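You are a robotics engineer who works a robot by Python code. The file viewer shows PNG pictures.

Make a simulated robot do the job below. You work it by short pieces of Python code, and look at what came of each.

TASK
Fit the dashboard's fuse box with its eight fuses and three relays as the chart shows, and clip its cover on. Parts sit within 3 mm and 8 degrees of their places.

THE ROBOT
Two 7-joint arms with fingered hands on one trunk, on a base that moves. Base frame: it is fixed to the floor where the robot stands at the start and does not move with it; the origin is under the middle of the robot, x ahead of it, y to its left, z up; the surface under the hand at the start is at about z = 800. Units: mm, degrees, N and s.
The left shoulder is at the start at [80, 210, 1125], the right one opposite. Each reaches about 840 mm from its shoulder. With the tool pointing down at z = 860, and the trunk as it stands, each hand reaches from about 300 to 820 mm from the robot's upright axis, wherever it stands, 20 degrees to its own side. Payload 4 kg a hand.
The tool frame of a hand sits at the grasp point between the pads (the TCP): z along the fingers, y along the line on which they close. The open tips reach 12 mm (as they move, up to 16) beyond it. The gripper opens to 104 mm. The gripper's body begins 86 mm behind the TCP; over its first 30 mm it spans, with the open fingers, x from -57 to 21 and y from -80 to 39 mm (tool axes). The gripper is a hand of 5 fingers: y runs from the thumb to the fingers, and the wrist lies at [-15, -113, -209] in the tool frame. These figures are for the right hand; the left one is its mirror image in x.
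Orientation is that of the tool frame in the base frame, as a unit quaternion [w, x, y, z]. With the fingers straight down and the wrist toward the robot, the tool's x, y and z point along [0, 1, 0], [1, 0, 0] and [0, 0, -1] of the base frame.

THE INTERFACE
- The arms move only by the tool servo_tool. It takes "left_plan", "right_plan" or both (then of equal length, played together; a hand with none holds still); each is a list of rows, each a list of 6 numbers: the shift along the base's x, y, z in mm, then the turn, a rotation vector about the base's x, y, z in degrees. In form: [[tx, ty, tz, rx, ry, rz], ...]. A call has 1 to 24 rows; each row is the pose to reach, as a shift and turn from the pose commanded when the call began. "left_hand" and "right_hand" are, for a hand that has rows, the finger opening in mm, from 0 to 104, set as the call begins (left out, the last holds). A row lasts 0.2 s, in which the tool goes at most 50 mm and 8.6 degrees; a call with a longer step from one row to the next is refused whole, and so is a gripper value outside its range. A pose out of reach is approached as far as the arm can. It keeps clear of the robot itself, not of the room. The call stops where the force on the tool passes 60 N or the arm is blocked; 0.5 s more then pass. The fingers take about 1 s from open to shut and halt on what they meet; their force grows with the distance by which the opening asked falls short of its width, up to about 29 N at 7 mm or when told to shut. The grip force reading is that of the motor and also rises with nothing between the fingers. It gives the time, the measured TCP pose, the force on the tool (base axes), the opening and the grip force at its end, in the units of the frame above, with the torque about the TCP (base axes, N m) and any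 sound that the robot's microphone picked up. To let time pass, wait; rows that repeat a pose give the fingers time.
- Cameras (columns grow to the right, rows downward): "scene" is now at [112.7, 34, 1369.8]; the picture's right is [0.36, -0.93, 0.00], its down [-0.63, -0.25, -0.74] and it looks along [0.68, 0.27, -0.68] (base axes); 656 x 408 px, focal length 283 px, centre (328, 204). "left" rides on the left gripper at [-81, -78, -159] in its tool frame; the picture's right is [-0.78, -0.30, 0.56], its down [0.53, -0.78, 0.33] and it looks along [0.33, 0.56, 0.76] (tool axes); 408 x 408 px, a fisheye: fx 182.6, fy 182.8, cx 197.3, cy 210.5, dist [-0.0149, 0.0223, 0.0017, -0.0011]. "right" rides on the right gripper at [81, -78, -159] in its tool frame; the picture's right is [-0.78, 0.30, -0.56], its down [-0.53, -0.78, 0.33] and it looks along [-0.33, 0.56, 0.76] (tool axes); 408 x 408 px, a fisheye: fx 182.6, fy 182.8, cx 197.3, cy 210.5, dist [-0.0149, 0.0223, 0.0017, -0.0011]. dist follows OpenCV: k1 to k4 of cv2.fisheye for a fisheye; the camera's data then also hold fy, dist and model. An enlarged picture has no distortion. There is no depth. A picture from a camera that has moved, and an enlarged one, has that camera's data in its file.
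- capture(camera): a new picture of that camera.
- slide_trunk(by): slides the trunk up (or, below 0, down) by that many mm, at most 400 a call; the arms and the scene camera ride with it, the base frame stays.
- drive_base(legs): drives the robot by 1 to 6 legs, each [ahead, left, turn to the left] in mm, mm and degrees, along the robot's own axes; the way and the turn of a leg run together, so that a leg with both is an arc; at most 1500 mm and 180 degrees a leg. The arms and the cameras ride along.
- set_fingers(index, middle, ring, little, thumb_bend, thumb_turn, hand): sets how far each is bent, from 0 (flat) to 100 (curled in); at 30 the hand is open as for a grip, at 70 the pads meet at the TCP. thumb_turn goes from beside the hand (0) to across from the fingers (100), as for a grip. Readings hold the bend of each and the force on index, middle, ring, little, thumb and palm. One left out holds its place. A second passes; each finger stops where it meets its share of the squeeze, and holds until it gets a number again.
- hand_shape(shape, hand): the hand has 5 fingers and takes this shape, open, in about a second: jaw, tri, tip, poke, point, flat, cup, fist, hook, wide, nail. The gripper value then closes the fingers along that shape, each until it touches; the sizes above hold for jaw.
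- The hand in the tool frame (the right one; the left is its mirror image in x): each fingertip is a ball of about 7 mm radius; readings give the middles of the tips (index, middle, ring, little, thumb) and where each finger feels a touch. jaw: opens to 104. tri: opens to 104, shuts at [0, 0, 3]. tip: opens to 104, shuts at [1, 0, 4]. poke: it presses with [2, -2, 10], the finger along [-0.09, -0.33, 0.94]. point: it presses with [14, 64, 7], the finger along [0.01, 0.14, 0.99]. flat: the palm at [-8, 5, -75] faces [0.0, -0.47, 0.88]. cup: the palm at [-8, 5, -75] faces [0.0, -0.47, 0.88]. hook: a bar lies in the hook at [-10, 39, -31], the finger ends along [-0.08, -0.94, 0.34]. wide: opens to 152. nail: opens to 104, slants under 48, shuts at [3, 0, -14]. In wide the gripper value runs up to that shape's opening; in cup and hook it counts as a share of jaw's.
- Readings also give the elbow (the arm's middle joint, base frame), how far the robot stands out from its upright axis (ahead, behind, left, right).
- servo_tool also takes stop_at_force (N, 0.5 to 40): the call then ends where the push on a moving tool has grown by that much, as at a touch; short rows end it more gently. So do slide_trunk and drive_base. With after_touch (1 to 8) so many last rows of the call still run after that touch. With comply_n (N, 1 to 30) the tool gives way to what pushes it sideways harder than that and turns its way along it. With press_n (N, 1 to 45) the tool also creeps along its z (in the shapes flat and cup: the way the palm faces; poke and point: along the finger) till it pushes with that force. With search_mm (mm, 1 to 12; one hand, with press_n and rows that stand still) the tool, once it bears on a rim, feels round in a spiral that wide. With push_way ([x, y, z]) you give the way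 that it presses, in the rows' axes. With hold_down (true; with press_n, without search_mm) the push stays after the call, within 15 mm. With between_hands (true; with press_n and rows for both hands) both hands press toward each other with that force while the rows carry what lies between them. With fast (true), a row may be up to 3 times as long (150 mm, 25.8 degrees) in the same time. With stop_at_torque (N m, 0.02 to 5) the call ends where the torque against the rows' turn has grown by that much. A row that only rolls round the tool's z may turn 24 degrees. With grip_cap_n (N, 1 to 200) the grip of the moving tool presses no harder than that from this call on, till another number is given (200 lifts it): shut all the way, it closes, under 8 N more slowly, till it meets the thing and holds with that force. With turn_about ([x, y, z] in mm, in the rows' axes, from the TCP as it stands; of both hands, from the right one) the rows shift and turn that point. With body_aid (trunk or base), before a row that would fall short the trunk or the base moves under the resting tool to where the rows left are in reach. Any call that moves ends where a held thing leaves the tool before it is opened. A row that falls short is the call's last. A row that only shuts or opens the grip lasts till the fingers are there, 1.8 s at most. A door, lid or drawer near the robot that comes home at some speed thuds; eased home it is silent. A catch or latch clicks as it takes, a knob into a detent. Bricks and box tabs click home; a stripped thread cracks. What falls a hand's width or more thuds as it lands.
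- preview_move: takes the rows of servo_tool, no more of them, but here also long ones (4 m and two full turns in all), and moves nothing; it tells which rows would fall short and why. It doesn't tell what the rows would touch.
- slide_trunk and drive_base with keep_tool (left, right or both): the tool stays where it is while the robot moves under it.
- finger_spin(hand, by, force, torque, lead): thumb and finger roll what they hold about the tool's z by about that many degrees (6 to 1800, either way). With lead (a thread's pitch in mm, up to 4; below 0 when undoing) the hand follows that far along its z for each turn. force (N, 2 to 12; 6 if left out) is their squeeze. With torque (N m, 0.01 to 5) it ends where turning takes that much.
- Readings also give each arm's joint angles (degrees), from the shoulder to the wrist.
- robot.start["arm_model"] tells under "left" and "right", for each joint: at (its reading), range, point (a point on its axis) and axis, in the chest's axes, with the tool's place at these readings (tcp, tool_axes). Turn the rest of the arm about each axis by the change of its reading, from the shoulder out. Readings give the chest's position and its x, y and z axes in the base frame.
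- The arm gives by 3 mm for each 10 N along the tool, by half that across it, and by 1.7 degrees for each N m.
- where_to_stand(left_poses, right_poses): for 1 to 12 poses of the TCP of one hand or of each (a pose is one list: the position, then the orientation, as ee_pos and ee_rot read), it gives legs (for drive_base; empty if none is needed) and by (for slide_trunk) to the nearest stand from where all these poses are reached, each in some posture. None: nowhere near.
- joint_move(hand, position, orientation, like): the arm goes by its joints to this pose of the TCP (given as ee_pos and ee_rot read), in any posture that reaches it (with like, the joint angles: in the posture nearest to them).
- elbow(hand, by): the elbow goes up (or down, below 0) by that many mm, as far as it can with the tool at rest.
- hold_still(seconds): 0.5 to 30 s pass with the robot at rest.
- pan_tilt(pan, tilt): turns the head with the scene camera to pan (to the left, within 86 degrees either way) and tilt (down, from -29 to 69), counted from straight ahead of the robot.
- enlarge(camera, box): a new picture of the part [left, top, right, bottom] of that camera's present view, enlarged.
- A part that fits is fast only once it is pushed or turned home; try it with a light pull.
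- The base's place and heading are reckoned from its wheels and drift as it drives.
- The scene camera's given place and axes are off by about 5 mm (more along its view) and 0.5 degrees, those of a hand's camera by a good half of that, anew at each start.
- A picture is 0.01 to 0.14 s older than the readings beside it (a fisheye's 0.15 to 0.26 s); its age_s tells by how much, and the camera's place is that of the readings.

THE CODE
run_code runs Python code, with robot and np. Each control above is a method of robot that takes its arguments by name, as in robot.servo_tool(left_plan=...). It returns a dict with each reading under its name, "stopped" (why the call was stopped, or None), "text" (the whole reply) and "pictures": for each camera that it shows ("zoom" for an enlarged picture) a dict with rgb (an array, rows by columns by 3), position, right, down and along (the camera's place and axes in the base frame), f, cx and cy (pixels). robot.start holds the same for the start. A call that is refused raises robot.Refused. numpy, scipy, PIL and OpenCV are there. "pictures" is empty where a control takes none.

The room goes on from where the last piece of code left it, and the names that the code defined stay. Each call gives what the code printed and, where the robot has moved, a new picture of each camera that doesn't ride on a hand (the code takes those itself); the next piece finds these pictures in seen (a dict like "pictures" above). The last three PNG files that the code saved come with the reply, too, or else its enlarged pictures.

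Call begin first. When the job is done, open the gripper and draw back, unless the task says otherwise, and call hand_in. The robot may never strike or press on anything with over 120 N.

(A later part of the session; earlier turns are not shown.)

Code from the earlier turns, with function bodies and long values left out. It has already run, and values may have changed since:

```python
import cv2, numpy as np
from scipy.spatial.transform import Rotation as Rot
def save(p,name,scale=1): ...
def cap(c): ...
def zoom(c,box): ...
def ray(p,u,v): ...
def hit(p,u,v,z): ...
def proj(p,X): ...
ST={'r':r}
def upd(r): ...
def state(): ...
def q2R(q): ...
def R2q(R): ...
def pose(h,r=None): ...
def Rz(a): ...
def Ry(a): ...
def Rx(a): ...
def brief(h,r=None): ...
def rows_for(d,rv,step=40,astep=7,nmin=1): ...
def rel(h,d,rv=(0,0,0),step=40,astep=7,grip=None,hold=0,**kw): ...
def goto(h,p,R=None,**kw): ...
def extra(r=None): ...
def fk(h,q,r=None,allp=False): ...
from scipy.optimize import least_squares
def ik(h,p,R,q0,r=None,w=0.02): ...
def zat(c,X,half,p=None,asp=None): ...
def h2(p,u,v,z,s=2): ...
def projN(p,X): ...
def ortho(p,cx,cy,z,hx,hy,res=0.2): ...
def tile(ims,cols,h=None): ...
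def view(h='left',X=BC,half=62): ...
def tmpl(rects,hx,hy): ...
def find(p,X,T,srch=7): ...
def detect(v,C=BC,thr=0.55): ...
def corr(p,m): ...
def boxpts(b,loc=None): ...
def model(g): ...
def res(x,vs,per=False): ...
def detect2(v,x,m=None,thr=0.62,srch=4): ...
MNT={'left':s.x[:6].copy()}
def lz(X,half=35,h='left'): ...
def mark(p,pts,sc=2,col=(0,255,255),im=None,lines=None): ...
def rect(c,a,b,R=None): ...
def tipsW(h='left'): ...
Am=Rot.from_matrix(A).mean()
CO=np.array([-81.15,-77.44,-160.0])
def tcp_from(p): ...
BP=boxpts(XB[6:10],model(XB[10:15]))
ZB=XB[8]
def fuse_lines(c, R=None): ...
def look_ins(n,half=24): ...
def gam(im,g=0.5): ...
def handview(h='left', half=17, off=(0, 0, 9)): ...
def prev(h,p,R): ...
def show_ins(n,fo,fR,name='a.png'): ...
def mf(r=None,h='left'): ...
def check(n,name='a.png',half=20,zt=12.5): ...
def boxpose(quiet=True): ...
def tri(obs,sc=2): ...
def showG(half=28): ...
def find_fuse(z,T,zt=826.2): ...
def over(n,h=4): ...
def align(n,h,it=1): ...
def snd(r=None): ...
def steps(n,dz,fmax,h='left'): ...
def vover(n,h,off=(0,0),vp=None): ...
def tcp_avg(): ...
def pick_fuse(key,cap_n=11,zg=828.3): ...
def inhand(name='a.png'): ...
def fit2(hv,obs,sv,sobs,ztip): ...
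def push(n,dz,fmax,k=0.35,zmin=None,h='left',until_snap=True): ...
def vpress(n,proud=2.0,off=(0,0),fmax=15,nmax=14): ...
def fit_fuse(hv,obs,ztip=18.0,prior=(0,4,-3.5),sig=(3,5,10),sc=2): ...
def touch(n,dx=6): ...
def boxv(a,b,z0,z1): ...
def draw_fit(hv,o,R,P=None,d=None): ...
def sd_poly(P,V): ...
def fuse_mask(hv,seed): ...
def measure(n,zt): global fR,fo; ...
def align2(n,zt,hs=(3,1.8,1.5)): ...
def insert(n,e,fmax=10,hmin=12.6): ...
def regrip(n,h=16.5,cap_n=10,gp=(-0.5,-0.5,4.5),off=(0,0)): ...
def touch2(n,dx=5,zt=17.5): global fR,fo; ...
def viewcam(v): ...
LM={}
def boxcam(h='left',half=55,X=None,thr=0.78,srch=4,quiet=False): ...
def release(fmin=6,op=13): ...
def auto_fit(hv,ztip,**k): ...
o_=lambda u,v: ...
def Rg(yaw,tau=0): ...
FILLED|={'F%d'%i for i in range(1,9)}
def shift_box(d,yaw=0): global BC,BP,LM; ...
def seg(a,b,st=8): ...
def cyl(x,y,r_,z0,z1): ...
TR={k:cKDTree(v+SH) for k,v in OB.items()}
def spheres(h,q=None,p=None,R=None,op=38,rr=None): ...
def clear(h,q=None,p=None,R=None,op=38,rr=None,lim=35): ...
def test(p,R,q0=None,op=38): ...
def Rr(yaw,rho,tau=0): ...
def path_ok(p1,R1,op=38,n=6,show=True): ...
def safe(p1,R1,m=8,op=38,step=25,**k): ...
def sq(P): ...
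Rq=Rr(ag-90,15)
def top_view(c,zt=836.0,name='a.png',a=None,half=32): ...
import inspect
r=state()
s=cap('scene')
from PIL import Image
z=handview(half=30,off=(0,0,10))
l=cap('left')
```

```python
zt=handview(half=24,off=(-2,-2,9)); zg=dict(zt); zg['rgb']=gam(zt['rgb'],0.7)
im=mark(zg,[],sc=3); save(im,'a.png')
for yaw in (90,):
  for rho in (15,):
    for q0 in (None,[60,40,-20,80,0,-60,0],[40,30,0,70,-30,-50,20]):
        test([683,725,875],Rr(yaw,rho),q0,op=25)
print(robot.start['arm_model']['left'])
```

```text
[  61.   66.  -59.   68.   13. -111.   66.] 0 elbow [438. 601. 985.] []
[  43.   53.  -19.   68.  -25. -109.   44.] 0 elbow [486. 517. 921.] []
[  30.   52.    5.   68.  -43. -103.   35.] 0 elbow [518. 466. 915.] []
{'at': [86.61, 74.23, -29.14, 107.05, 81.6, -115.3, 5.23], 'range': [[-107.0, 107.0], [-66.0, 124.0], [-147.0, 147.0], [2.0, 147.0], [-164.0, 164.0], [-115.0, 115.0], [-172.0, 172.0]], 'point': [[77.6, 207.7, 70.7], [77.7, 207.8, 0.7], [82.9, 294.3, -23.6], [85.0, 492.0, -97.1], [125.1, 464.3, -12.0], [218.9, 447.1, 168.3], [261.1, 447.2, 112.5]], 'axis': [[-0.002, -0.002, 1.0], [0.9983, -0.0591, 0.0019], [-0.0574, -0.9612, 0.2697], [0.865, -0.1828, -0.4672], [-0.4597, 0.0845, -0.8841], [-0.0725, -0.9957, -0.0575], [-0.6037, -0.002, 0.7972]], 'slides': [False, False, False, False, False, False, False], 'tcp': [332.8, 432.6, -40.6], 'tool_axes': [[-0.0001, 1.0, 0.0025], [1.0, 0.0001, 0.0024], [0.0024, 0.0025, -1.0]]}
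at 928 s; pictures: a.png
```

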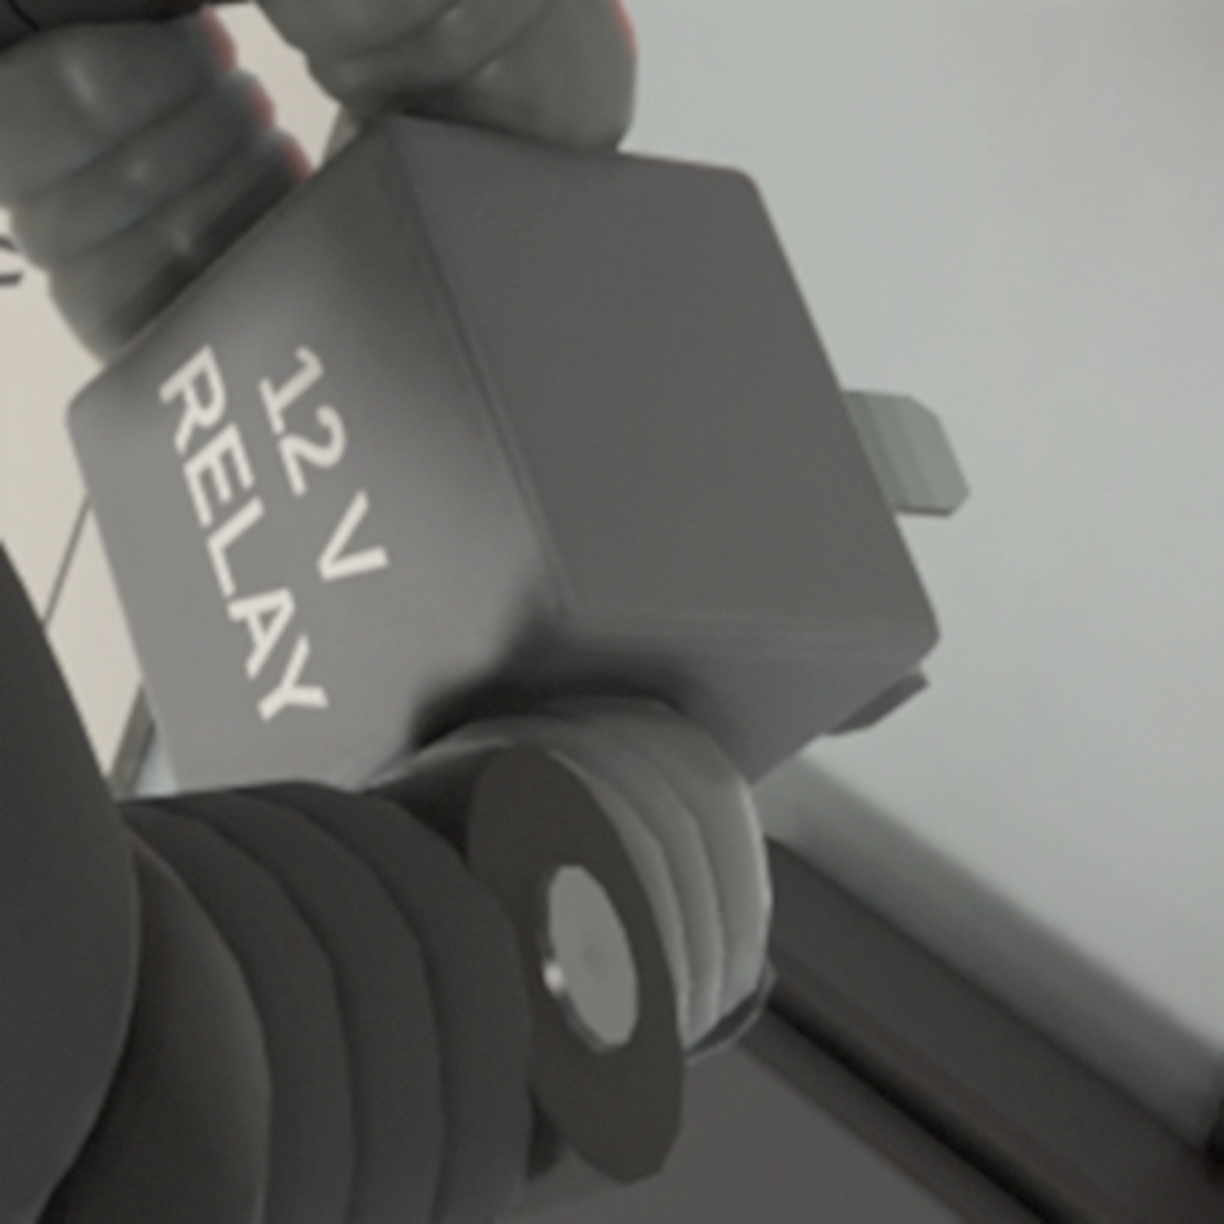

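```python
# relay frame: origin centre of top face, x = text-up, z = up, y = left
def edge_line(e,a,h,r):
    s=a/2-r; P=lambda sx,sy,top: np.array([sx*s,sy*s,-r if top else -h+r])
    return P(*e[0]),P(*e[1])
def ray_line_d(o,d,A,B):
    n=np.cross(d,B-A); n/=np.linalg.norm(n); return (A-o)@n, n
def sil_res(cam,obs,c,Rm,a,h,r):
    out=[]; ctr=c+Rm.apply([0,0,-h/2])
    for e,uvs in obs:
        A,B=[c+Rm.apply(X) for X in edge_line(e,a,h,r)]
        for u,v in uvs:
            d=ray(cam,u,v); o=cam['position']; n=np.cross(d,B-A); n/=np.linalg.norm(n)
            if (ctr-o)@n<0: n=-n
            out.append((A-o)@n-r)
    return np.array(out)
s3=lambda L:[((u+.5)/3-.5,(v+.5)/3-.5) for u,v in L]
# text-up = tool -x ; up = tool -z ; relay y = z x x = (-z)x(-x) = +y tool
RT0=Rot.from_matrix(np.array([[-1,0,0],[0,1,0],[0,0,-1]]).T)
obs=[(((1,1,1),(-1,1,1)),s3([(340,155),(250,238),(150,330),(100,372)])),
     (((-1,1,1),(-1,-1,1)),s3([(72,430),(120,585),(170,760)])),
     (((1,1,1),(1,1,0)),s3([(420,115),(620,150),(735,168)])),
     (((1,1,0),(1,-1,0)),s3([(762,195),(845,390),(930,600)])),
     (((1,-1,0),(-1,-1,0)),s3([(925,655),(830,725),(760,778)]))]
Rup=Rr(0,15).inv()*Rz(-90)   # upright relay in tool frame for this grip
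print((Rup*RT0.inv()).as_rotvec(degrees=True))
def fitr(cam,obs,Rp,c0,sig=(3,0.3,3),rs=3,dims=(24.7,24,1.0),ds=(0.5,1,0.3)):
    def f(x):
        Rm=Rot.from_rotvec(x[3:6],degrees=True)*Rp; c=x[:3]
        return np.r_[sil_res(cam,obs,c,Rm,*x[6:9])/0.05,(c-c0)/np.array(sig),x[3:6]/np.array(rs),(x[6:9]-dims)/np.array(ds)]
    s=least_squares(f,np.r_[c0,0,0,0,dims],loss='soft_l1'); x=s.x
    print('c',x[:3],'rot',x[3:6],'dims',x[6:],'rms',np.std(s.fun[:-9])*0.05,'sd',np.sqrt(np.diag(np.linalg.inv(s.jac.T@s.jac))))
    return x[:3],Rot.from_rotvec(x[3:6],degrees=True)*Rp,x[6:]
c0=np.array([0,-1.9,4])+Rup.apply([0,0,9]); print(c0)
cr,Rrel,dm=fitr(zt,obs,Rup,c0)
def rlines(c,Rm,a=24.7,h=24,pl=11,pins=True):
    L=rect(c,a,a,Rm)+rect(c+Rm.apply([0,0,-h]),a,a,Rm)+[(c+Rm.apply([sx*a/2,sy*a/2,0]),c+Rm.apply([sx*a/2,sy*a/2,-h])) for sx in(1,-1) for sy in(1,-1)]
    if pins:
      for (x,y,dx,dy) in PINS:
        Q=[c+Rm.apply([x+s*dx,y+s*dy,z]) for s,z in((1,-h),(1,-h-pl),(-1,-h-pl),(-1,-h))]; L+=[(Q[i],Q[i+1]) for i in range(3)]
    return L
PINS=[(8.4,0,0,3.15),(-8,0,3.15,0),(0,8.4,3.15,0),(0,-8.4,3.15,0)]
save(mark(zg,[],sc=3,lines=rlines(cr,Rrel,dm[0],dm[1])),'a.png')
```

```text
[  0. -15.  -0.]
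[ 2.33 -1.9  -4.69]
c [ 2.98 -1.93 -6.06] rot [ 0.72  0.39 -0.12] dims [25.2  23.93  0.77] rms 0.05002190882021887 sd [0.34 0.29 0.62 0.28 0.35 0.2  0.23 0.26 0.39]
at 928 s; pictures: a.png
```

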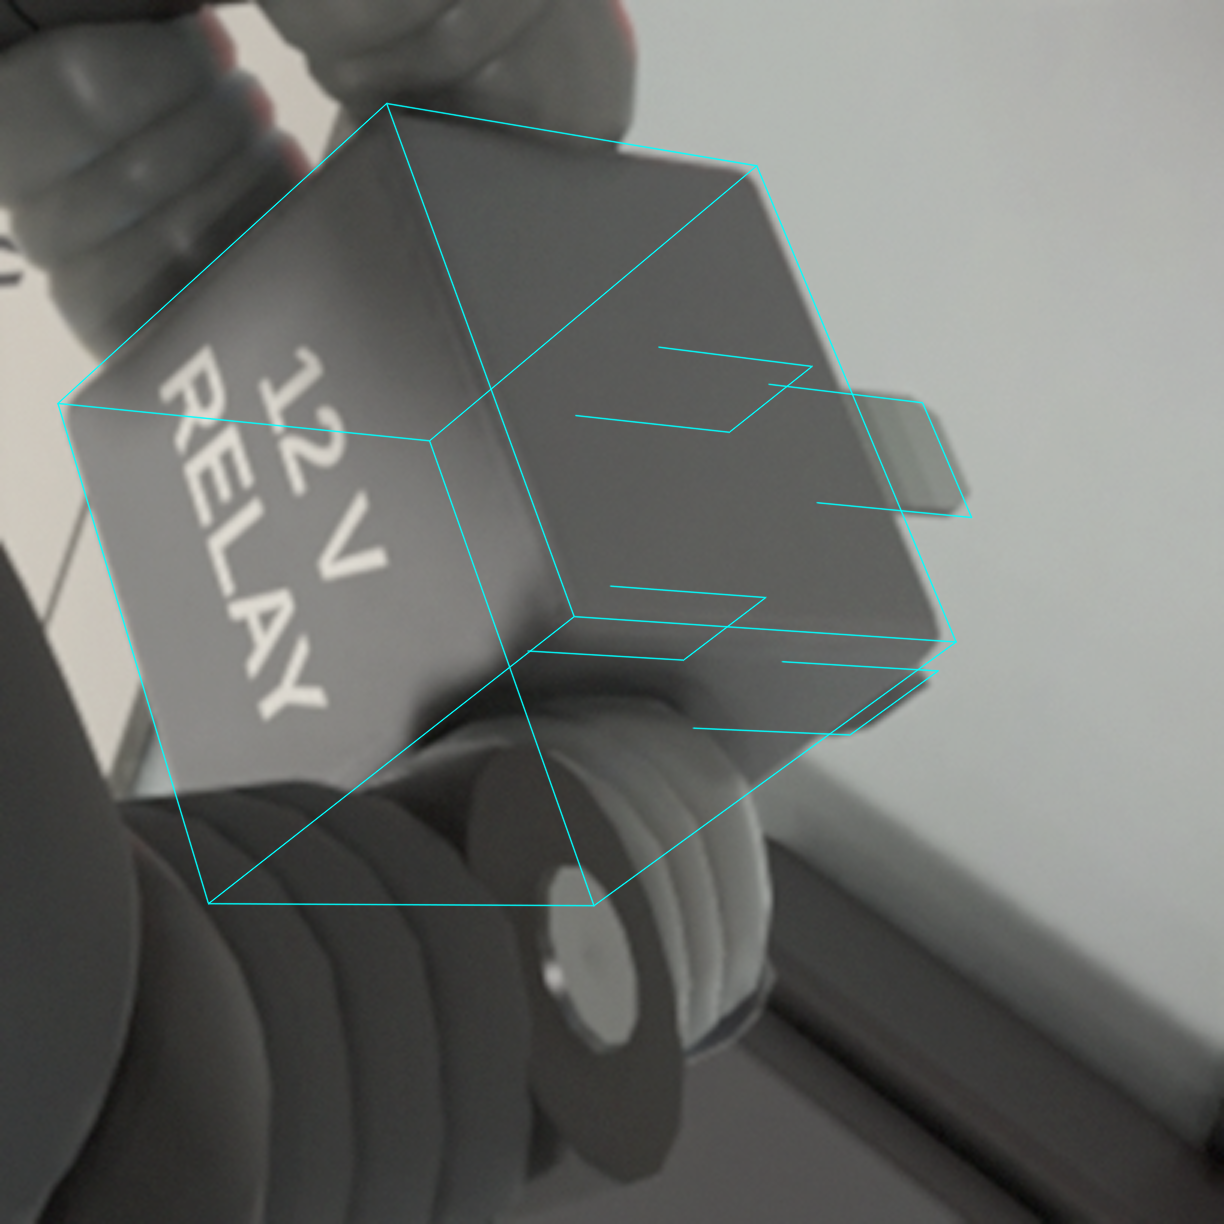

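```python
RK=Rz(0.2)*Rrel.inv(); print(RK.as_matrix())
tipK=lambda: cr+Rrel.apply([0,0,-35])
tK=BP['K1']+[0,0,25]-RK.apply(tipK()); print(BP['K1'],tK)
q=None
for p,R in (([640,620,935],Rr(0,15)),([660,680,920],Rr(45,15)),([tK[0],tK[1],905],RK),(tK,RK),(tK-[0,0,36],RK)):
    q=test(p,R,q,op=25)
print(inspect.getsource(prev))
```

```text
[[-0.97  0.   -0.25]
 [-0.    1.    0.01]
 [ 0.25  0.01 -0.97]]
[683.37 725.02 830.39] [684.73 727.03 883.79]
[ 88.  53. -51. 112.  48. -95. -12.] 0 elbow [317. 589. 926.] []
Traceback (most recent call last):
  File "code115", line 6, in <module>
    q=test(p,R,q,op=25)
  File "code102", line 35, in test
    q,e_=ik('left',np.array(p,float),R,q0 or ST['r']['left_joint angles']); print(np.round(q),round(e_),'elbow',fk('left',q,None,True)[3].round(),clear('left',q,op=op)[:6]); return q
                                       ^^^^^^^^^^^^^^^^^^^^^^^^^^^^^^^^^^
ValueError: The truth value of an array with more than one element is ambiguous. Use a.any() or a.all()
at 928 s; pictures: none, as the robot has not moved
```

```python
def test(p,R,q0=None,op=38):
    q,e_=ik('left',np.array(p,float),R,list(q0) if q0 is not None else ST['r']['left_joint angles']); print(np.round(q),round(e_),'elbow',fk('left',q,None,True)[3].round(),clear('left',q,op=op)[:6]); return q
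q=None
for p,R in (([640,620,935],Rr(0,15)),([660,680,920],Rr(45,15)),([tK[0],tK[1],905],RK),(tK,RK),(tK-[0,0,36],RK)):
    q=test(p,R,q,op=25)
```

```text
[ 88.  53. -51. 112.  48. -95. -12.] 0 elbow [317. 589. 926.] []
[  75.   57.  -54.  100.   19. -104.   26.] 0 elbow [371. 597. 942.] []
[  58.   66.  -50.   68.    6. -114.   60.] 0 elbow [452. 592. 981.] []
[  59.   63.  -51.   68.    5. -112.   61.] 0 elbow [447. 588. 971.] []
[  59.   59.  -53.   67.    4. -108.   63.] 0 elbow [440. 581. 954.] []
at 928 s; pictures: none, as the robot has not moved
```

```python
r=upd(robot.slide_trunk(by=80)); state(); brief('left'); print(ST['r']['chest position'])
for p,R in (([640,620,950],Rr(0,15)),([660,680,925],Rr(45,15)),([tK[0],tK[1],900],RK)):
    prev('left',p,R); safe(p,R,op=25); print(ST['r']['left_joint angles'],ST['r']['left_gripper_width'])
state(); l=cap('left'); save(mark(l,[]),'l.png')
t,R=tcp_from(l); z=lz(t+R.apply([0,0,40]),50); z['rgb']=gam(z['rgb'],0.7); save(mark(z,[],sc=3),'a.png')
```

```text
left pos [ 620.6  519.8 1028.7] rot [ 14.44  -4.21 -34.91] F [-1.1  0.1 -0.5] w 22.4 gf 9.9 stop None
[244.9, 147.5, 1193.7]
['every row is in reach', 'left fingertips at the last pose, as now bent (base frame): [[655.0, 611.0, 945.0], [655.0, 628.0, 950.0], [635.0, 626.0, 1020.0], [634.0, 636.0, 1029.0], [619.0, 619.0, 948.0]]']
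  path []
left pos [640.5 618.8 950.1] rot [14.7   0.24  0.08] F [-0.7  0.4  0.2] w 21.3 gf 9.9 stop None
  now [] [300.6, 549.3, 964.5] []
[92.8, 41.7, -57.9, 111.7, 40.3, -88.2, -17.9] 21.3
['every row is in reach', 'left fingertips at the last pose, as now bent (base frame): [[676.0, 685.0, 921.0], [663.0, 698.0, 925.0], [651.0, 681.0, 995.0], [643.0, 688.0, 1004.0], [644.0, 666.0, 923.0]]']
  path []
left pos [660.6 679.5 925.4] rot [14.84  5.5  44.77] F [-0.4  0.1  0. ] w 21.3 gf 9.5 stop None
  now [] [351.7, 553.1, 968.7] []
[76.9, 43.2, -56.0, 99.0, 7.6, -94.3, 23.3] 21.3
['every row is in reach', 'left fingertips at the last pose, as now bent (base frame): [[691.0, 743.0, 895.0], [673.0, 743.0, 900.0], [675.0, 723.0, 970.0], [665.0, 722.0, 978.0], [682.0, 707.0, 897.0]]']
  path []
left pos [683.7 726.7 900.6] rot [11.72 11.18 89.35] F [0.4 0.  0.2] w 21.3 gf 9.8 stop None
  now [] [440.4, 565.7, 1009.7] []
[57.3, 54.3, -47.6, 66.9, -2.8, -105.9, 61.1] 21.3
at 937 s; pictures: scene, l.png, a.png
```

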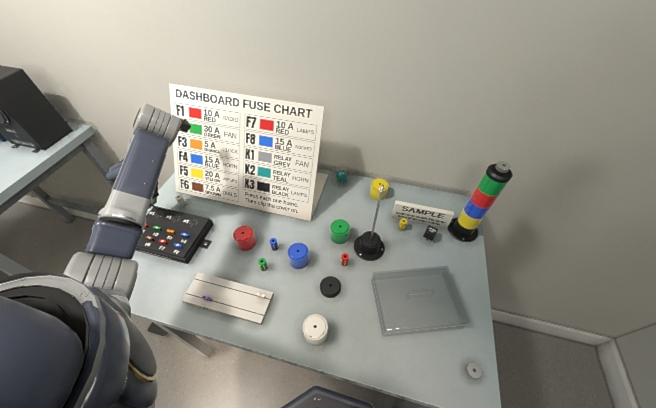

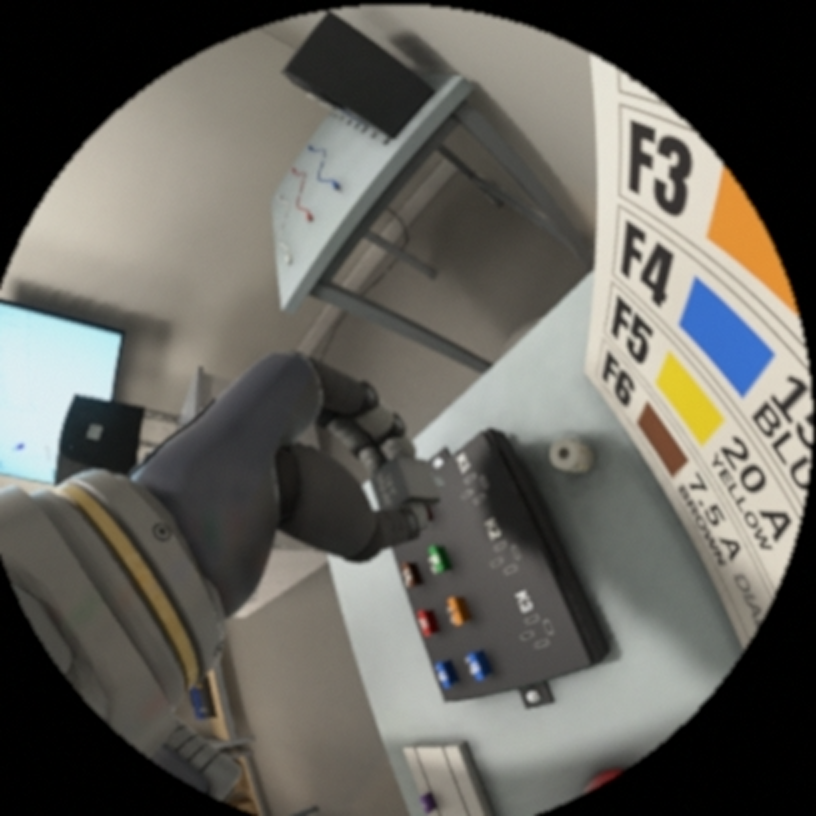

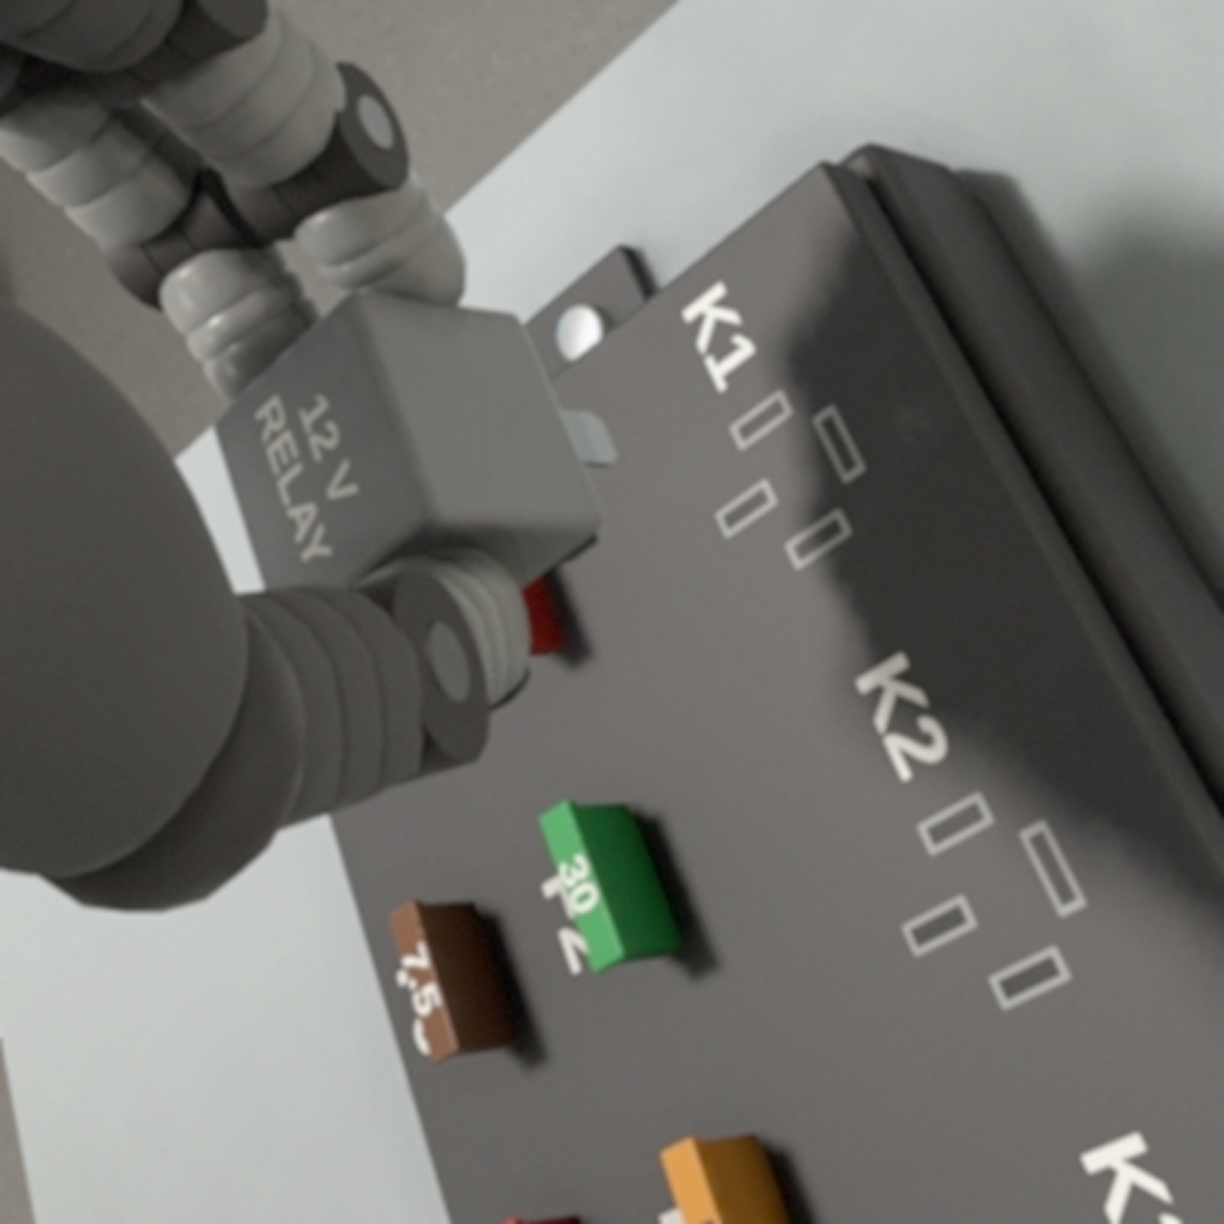

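```python
print({k:np.round(v[0],1) for k,v in LM.items()}); print(FILLED)
t,R=tcp_from(cap('left'))
p,m,w=boxcam(X=BP['K2']+[0,10,0],half=60,srch=5)
z=corr(corr(zat('left',BP['K1'],25,p),MNT['left']),m)
def slots(n,z):
    o=gam(ortho(z,BP[n][0],BP[n][1],ZB,20,20,0.05),0.7)
    for (x,y,dx,dy) in PINS:
        pts=[np.array([400,400])-np.array([y+sy*max(dy,.4),x+sx*max(dx,.4)])/0.05 for sx,sy in((1,1),(1,-1),(-1,-1),(-1,1))]
        cv2.polylines(o,[np.array(pts,np.int32)],True,(0,255,255),1,cv2.LINE_AA)
    return o
z2=corr(corr(zat('left',BP['K2'],28,p),MNT['left']),m)
save(tile([slots('K1',z),slots('K2',z2)],2),'a.png')
```

```text
{'LF1': array([626.9, 732.9, 830.4]), 'F1': array([639.5, 733. , 830.4]), 'LF2': array([627. , 692.9, 830.4]), 'F2': array([639.6, 693. , 830.4]), 'LF3': array([627.2, 652.9, 830.4]), 'F3': array([639.8, 653. , 830.4]), 'LF4': array([627.3, 612.9, 830.4]), 'F4': array([639.9, 613. , 830.4]), 'LF5': array([596.1, 732.8, 830.4]), 'F5': array([608.7, 732.9, 830.4]), 'LF6': array([596.2, 692.8, 830.4]), 'F6': array([608.8, 692.9, 830.4]), 'LF7': array([596.4, 652.8, 830.4]), 'F7': array([609. , 652.9, 830.4]), 'LF8': array([596.5, 612.8, 830.4]), 'F8': array([609.1, 612.9, 830.4]), 'LK1': array([683.3, 746.2, 830.4]), 'K1': array([683.4, 725. , 830.4]), 'LK2': array([683.5, 694.3, 830.4]), 'K2': array([683.5, 673.1, 830.4]), 'LK3': array([683.6, 642.4, 830.4]), 'K3': array([683.7, 621.2, 830.4]), 'LdF1': array([626.9, 729.3, 830.4]), 'LdF2': array([627.1, 689.3, 830.4]), 'LdF3': array([627.2, 649.3, 830.4]), 'LdF4': array([627.3, 609.3, 830.4]), 'LdF5': array([596.1, 729.2, 830.4]), 'LdF6': array([596.2, 689.2, 830.4]), 'LdF7': array([596.4, 649.2, 830.4]), 'LdF8': array([596.5, 609.2, 830.4]), 'LdK1': array([683.3, 742. , 830.4]), 'LdK2': array([683.5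, 690.1, 830.4]), 'LdK3': array([683.7, 638.2, 830.4])}
{'F4', 'F2', 'F7', 'F3', 'F8', 'F1', 'F5', 'F6'}
feat ['LK1', 'K1', 'LK2', 'K2', 'LK3', 'K3', 'LdK1', 'LdK2', 'LdK3'] corr [-0.33  1.46  0.83 -0.04 -0.25 -0.08] res 0.09
at 937 s; pictures: a.png
```

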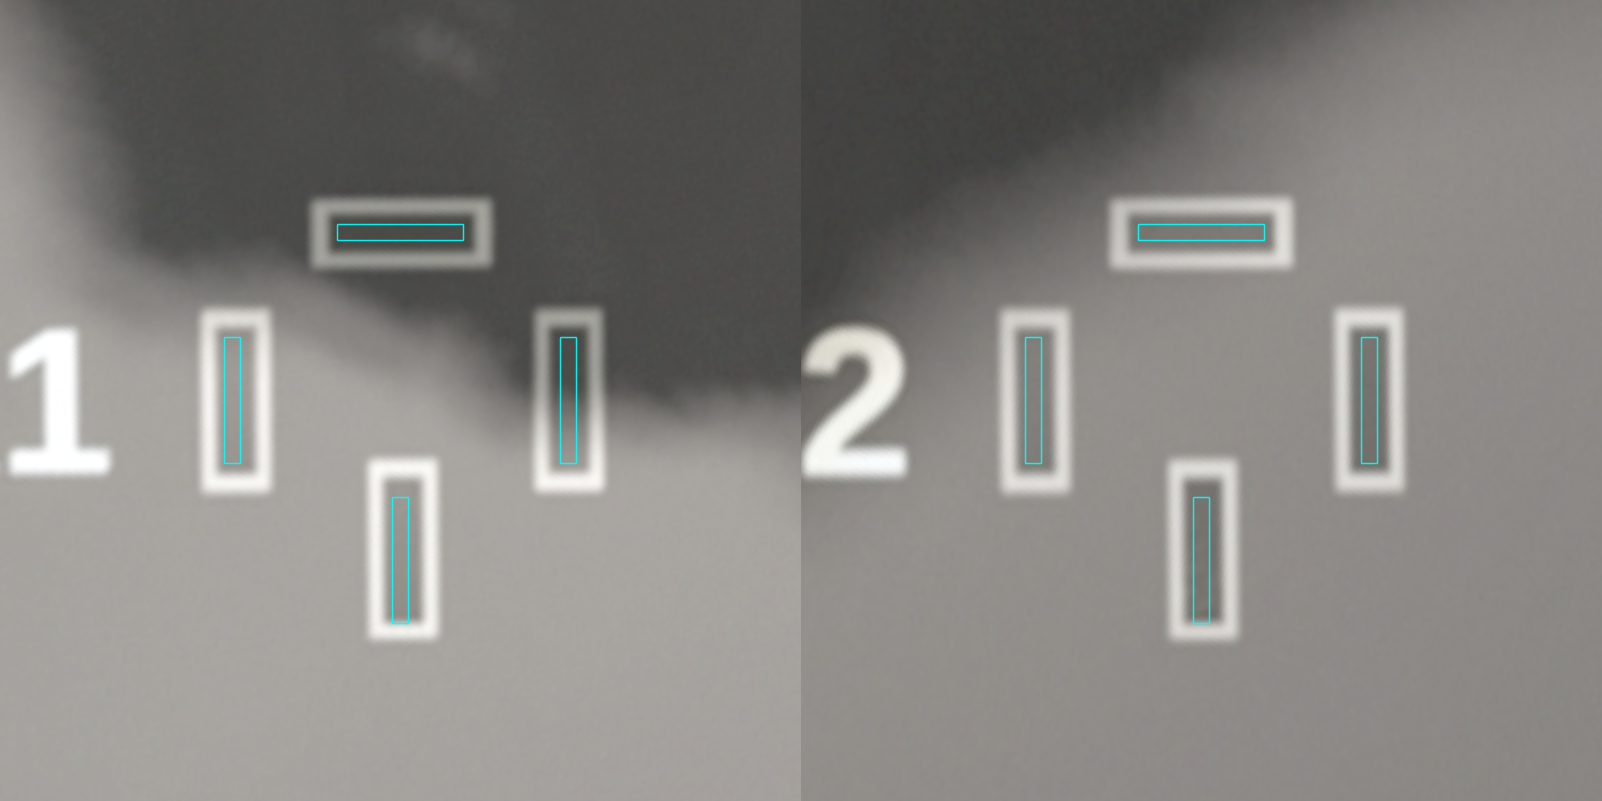

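```python
PINS=[(8.35,0,0,3.15),(-7.45,0,3.15,0),(0,8.35,3.15,0),(0,-8.35,3.15,0)]
KOFF=np.array([-0.03,-0.1,0]); KX=BP['K2']+[0,10,0]
def kpose(quiet=True):
    state(); p,m,w=boxcam(X=KX,half=62,srch=5,quiet=quiet)
    A0=np.stack([w['right'],w['down'],w['along']],1)
    Rn=Rot.from_matrix(A0)*Rot.from_rotvec(MNT['left'][3:],degrees=True).inv(); pn=w['position']-Rn.apply(MNT['left'][:3])
    R=Rn*Am.inv(); return pn-R.apply(CO),R,p,m
def kwhere(n,quiet=False):
    t,R,p,m=kpose(); tip=t+R.apply(tipK()); e=tip-BP[n]-KOFF; rv=(R*Rrel*Rz(-0.2)).as_rotvec(degrees=True)
    if not quiet: print('tip-socket',e,'rot',rv,'m',m)
    return e,rv,t,R,p,m
def kgo(n,off,tol=0.3,it=4,rot=True):
    for i in range(it):
        e,rv,t,R,p,m=kwhere(n); d=np.array(off)-e
        if np.abs(d[:2]).max()<tol and abs(d[2])<0.7 and (np.abs(rv).max()<0.6 or not rot): break
        dr=-rv if (rot and np.abs(rv).max()>0.4) else np.zeros(3)
        lever=R.apply(tipK()); d=d-(Rot.from_rotvec(dr,degrees=True).apply(lever)-lever)
        rel('left',d,dr,step=6,hold=3)
    return e,rv,t,R,p,m
def kview(n,name=None,half=26):
    e,rv,t,R,p,m=kwhere(n)
    z=corr(corr(zat('left',t+R.apply(cr+Rrel.apply([0,0,-20])),half,p),MNT['left']),m); z['rgb']=gam(z['rgb'],0.7)
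    im=mark(z,[],sc=3,lines=rlines(t+R.apply(cr),R*Rrel,dm[0],dm[1]))
    if name: save(im,name)
    return im
kgo('K1',[3.5,4.2,15],tol=1,it=2); kgo('K1',[3.5,4.2,3.5],tol=0.6,it=2)
for i in range(10):
    r=rel('left',[0,0,-0.7],hold=3); f=mf(r); e=kwhere('K1',True)[0]; print(i,f,e,snd(r))
    if f[2]>1.5: break
kview('K1','a.png');
```

```text
tip-socket [-2.79 -1.91 41.36] rot [-0.01  0.05 -0.  ] m [-0.37  1.49  1.08 -0.04 -0.23 -0.06]
tip-socket [ 3.66  5.96 14.99] rot [-0.09 -0.14  0.02] m [ 0.26  0.58  1.48 -0.04 -0.07 -0.21]
tip-socket [ 3.99  4.71 15.54] rot [-0.15 -0.09  0.05] m [-0.03  0.64  1.01 -0.04 -0.08 -0.1 ]
tip-socket [2.4  3.19 3.06] rot [-0.14 -0.07  0.06] m [-0.23  1.51  1.34 -0.07 -0.15 -0.15]
0 [ 0.09 -0.01 -0.11] [3.94 4.61 3.24] []
1 [ 0.03  0.07 -0.59] [3.79 5.24 2.08] []
2 [-0.06 -0.17 -0.45] [3.66 5.13 1.18] []
3 [-0.18  0.43  0.58] [3.68 5.01 0.89] []
4 [0.08 0.46 2.88] [3.93 4.95 0.84] []
tip-socket [3.92 4.94 0.81] rot [ 0.02 -0.02 -0.  ] m [-0.55  1.1   1.29 -0.06 -0.29 -0.13]
at 952 s; pictures: scene, a.png
```

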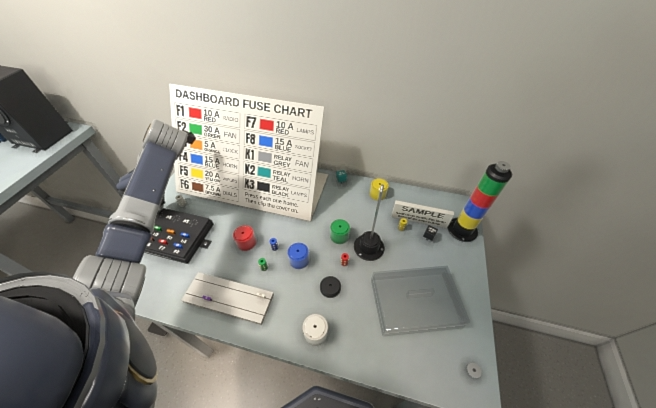

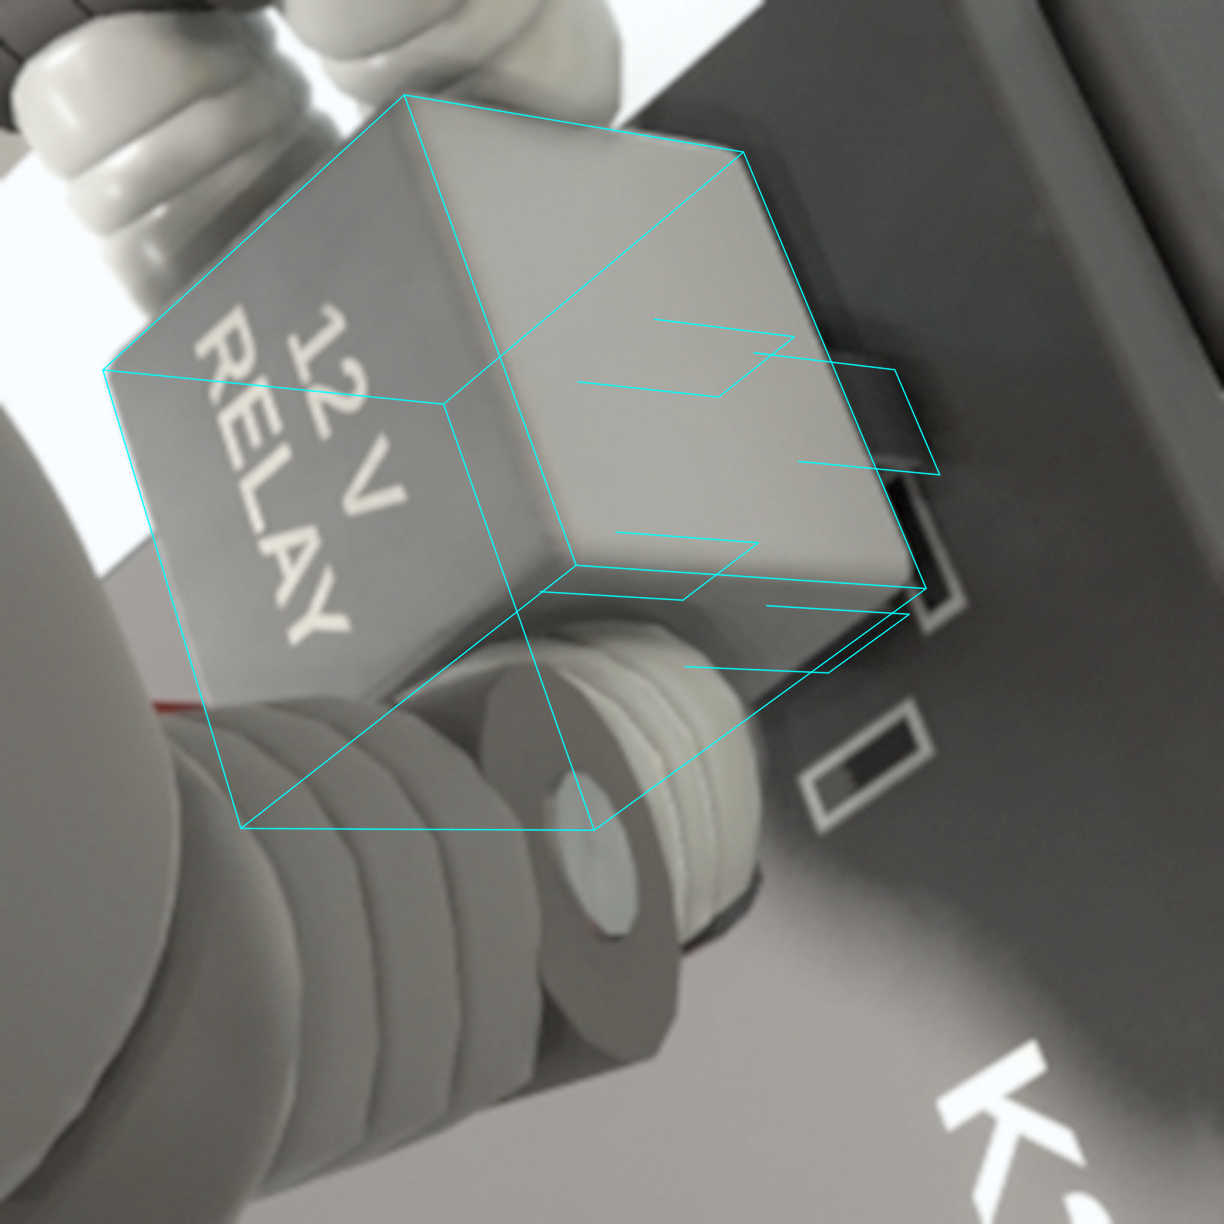

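```python
def kcorr(dz):
    global cr
    t,R=tcp_from(cap('left')); cam=zt['position']; d=tipK()-cam; dw=R.apply(d); cr=cr+d*(dz/-dw[2]); print('cr',cr)
kcorr(0.9)
rel('left',[0,0,3],hold=2)
kgo('K1',[0,0,1.8],tol=0.3,it=6,rot=False)
kview('K1','a.png');
```

```text
cr [ 3.4  -1.51 -5.02]
tip-socket [2.03 4.82 0.73] rot [-0.17 -0.02  0.1 ] m [-0.04  1.66  1.82 -0.05 -0.11 -0.16]
tip-socket [-0.49 -0.12  2.04] rot [-0.14 -0.05  0.07] m [-0.08  1.33  2.23 -0.06 -0.13 -0.19]
tip-socket [0.43 0.03 2.27] rot [-0.18 -0.12  0.1 ] m [ 0.21  1.38  1.99 -0.06 -0.08 -0.25]
tip-socket [ 0.38 -0.19  1.55] rot [-0.16 -0.07  0.1 ] m [-0.07  1.7   2.13 -0.06 -0.11 -0.13]
tip-socket [-0.88  0.29  2.21] rot [-0.11 -0.03  0.06] m [-0.11  1.3   0.59 -0.07 -0.11 -0.13]
tip-socket [0.47 0.52 2.63] rot [-0.11 -0.07  0.06] m [-0.19  0.69  1.15 -0.04 -0.12 -0.12]
tip-socket [ 0.43 -0.25  0.86] rot [-0.14  0.    0.08] m [-0.02  1.97  0.44 -0.08 -0.1  -0.16]
at 961 s; pictures: scene, a.png
```

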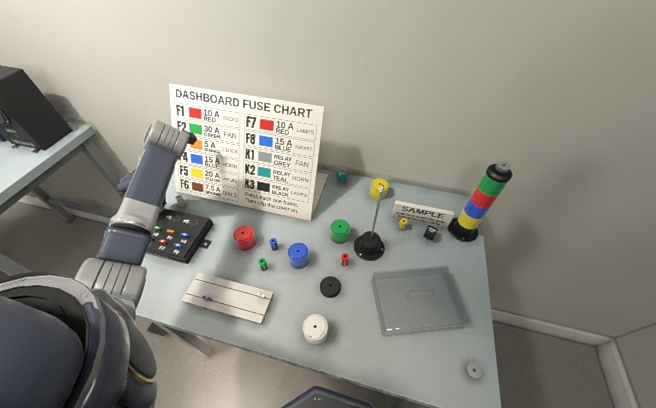

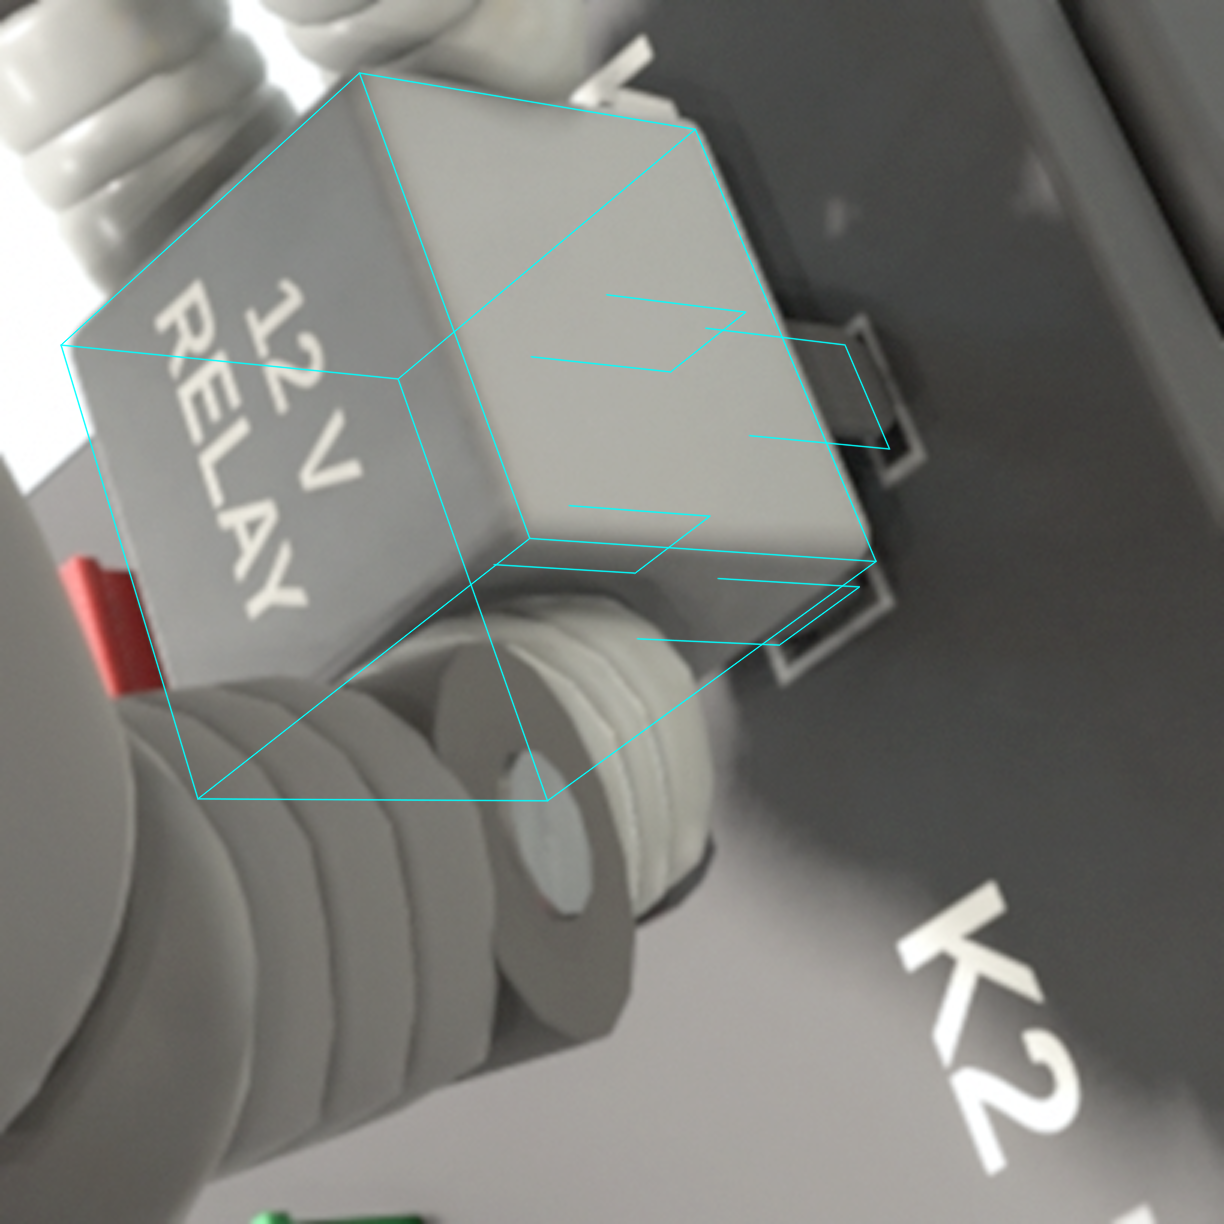

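```python
def kdown(n,N,dz,fmax):
    for i in range(N):
        r=rel('left',[0,0,-dz],hold=3); f=mf(r); s_=snd(r); e,rv,*_=kwhere(n,True); ff=r['left_finger forces']; print(i,f,'e',e,'ff',ff[0],ff[1],ff[4],s_)
        if s_: return True
        if f[2]>fmax: break
    return False
kdown('K1',12,1.0,4)
kview('K1','a.png');
```

```text
0 [ 0.    0.05 -0.22] e [ 0.5  -0.47  0.27] ff 4.5 4.6 9.1 []
1 [-0.78 -0.01  1.02] e [ 1.36 -0.39 -0.39] ff 4.4 5.4 9.5 []
2 [-0.43  0.68  0.89] e [ 0.96 -0.59 -2.09] ff 4.0 6.0 9.4 []
3 [-0.34  1.19  2.55] e [ 0.91 -0.71 -2.78] ff 4.3 6.3 9.6 []
4 [-0.16  1.09  3.  ] e [ 0.81 -0.72 -3.18] ff 4.3 6.2 9.6 []
5 [-0.28  0.96  4.37] e [ 0.76 -0.69 -3.83] ff 4.5 6.3 9.7 []
tip-socket [ 0.67 -0.67 -3.92] rot [-0.06 -0.05  0.13] m [ 0.02  1.01 -0.27 -0.1  -0.08 -0.23]
at 970 s; pictures: scene, a.png
```

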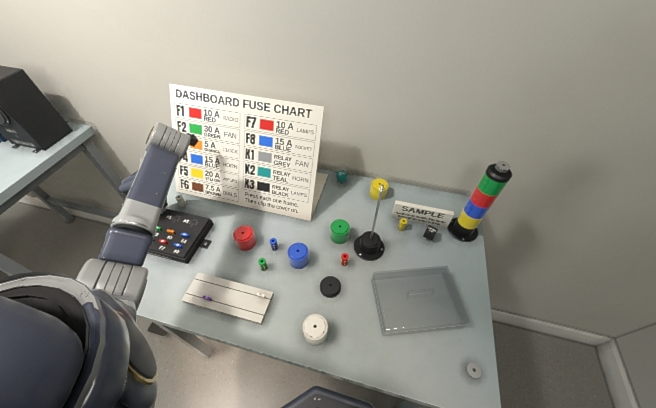

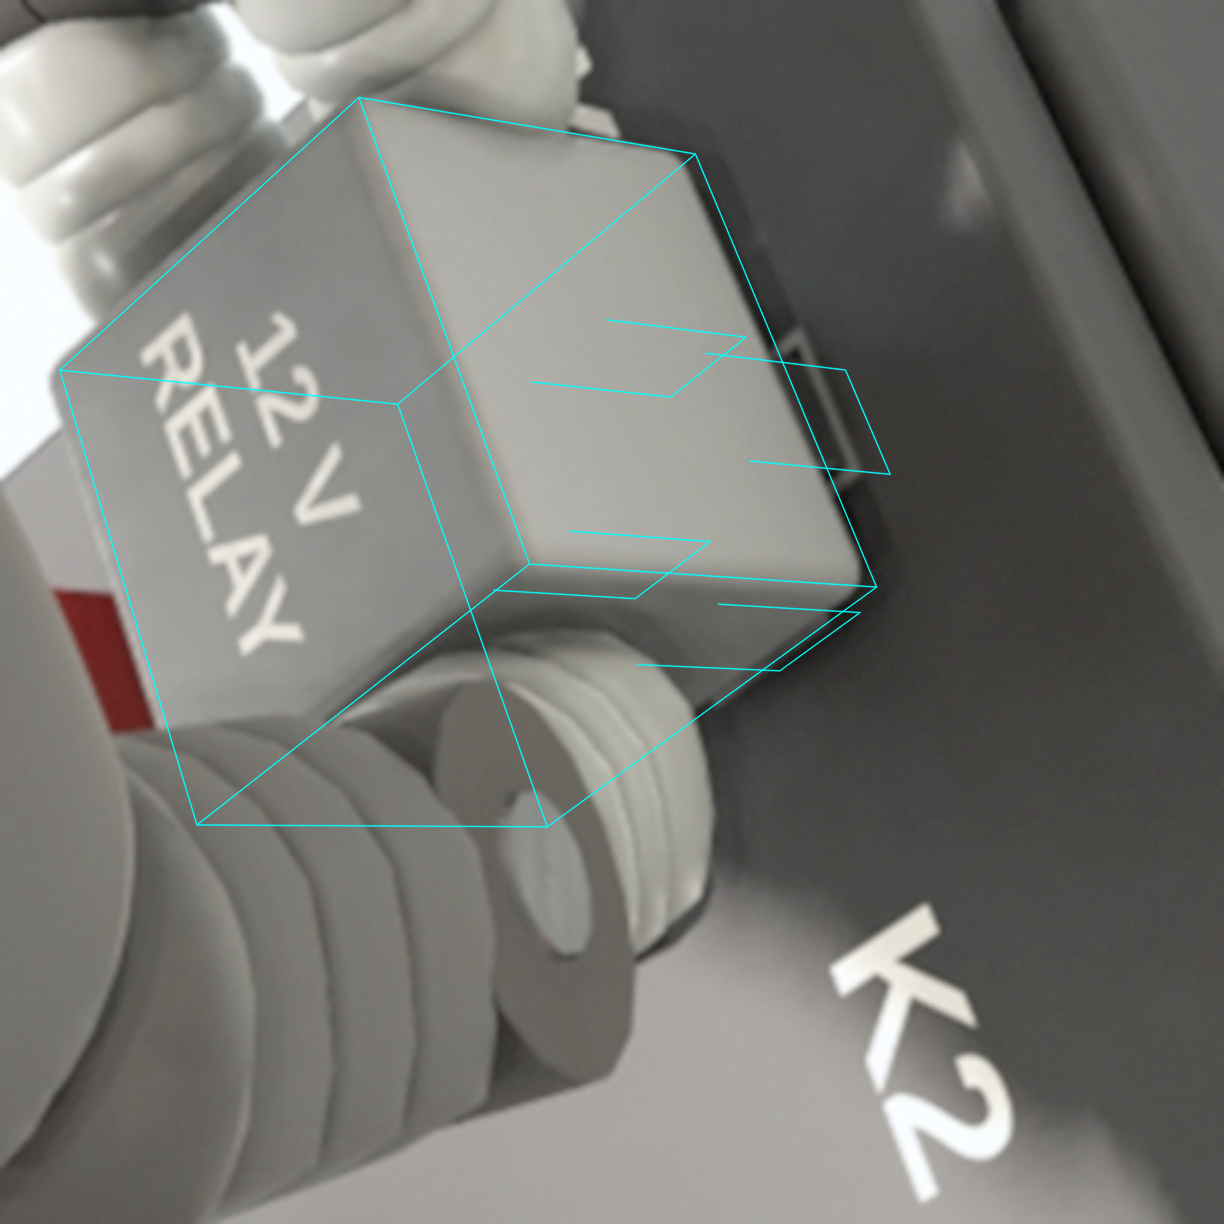

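```python
r=rel('left',[-0.3,0.5,0],grip=0,grip_cap_n=18,hold=5); print(mf(r),r['left_finger forces'],r['left_fingertips'])
ok=kdown('K1',14,1.2,16)
kview('K1','a.png');
```

```text
[-0.3  -0.06  3.61] [7.4, 8.5, 0.0, 0.1, 16.2, 0.1] [[-8.7, 16.2, 4.2], [7.5, 16.0, 3.0], [25.2, -4.4, -65.0], [36.4, -5.6, -71.0], [-0.2, -20.2, 3.0]]
0 [-0.54  0.25  4.58] e [ 1.57 -0.61 -4.08] ff 7.4 9.0 16.1 []
1 [-0.38  1.08  5.85] e [ 1.46 -0.72 -4.85] ff 8.2 9.4 16.8 []
2 [-0.24  0.77  6.46] e [ 0.93 -0.85 -5.  ] ff 9.6 9.3 17.9 []
3 [-0.09  1.15  7.12] e [ 1.09 -0.74 -5.74] ff 9.8 9.4 17.9 []
4 [0.09 1.3  7.94] e [ 1.05 -0.75 -6.  ] ff 9.8 9.3 17.9 []
5 [-0.56  0.83  9.08] e [ 1.32 -0.76 -6.44] ff 10.0 9.2 18.1 []
6 [-0.86  0.24 11.33] e [ 1.61 -0.61 -6.99] ff 9.8 9.3 18.9 []
7 [-0.84 -0.53 12.53] e [ 1.9  -0.36 -7.5 ] ff 9.6 9.5 19.3 []
8 [-1.64 -0.9  14.52] e [ 1.97 -0.18 -7.78] ff 9.5 9.3 19.5 []
9 [-1.66 -0.77 14.4 ] e [ 2.02 -0.13 -7.73] ff 9.3 8.8 19.0 []
10 [-1.07 -0.55 15.31] e [ 1.71 -0.13 -8.15] ff 9.5 9.0 19.0 []
11 [-1.81 -1.04 18.3 ] e [ 2.11  0.04 -8.84] ff 8.9 10.1 19.6 []
tip-socket [ 2.1   0.04 -8.85] rot [ 0.39 -0.39  0.09] m [ 0.41  1.12  1.25 -0.06 -0.05 -0.27]
at 989 s; pictures: scene, a.png
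```

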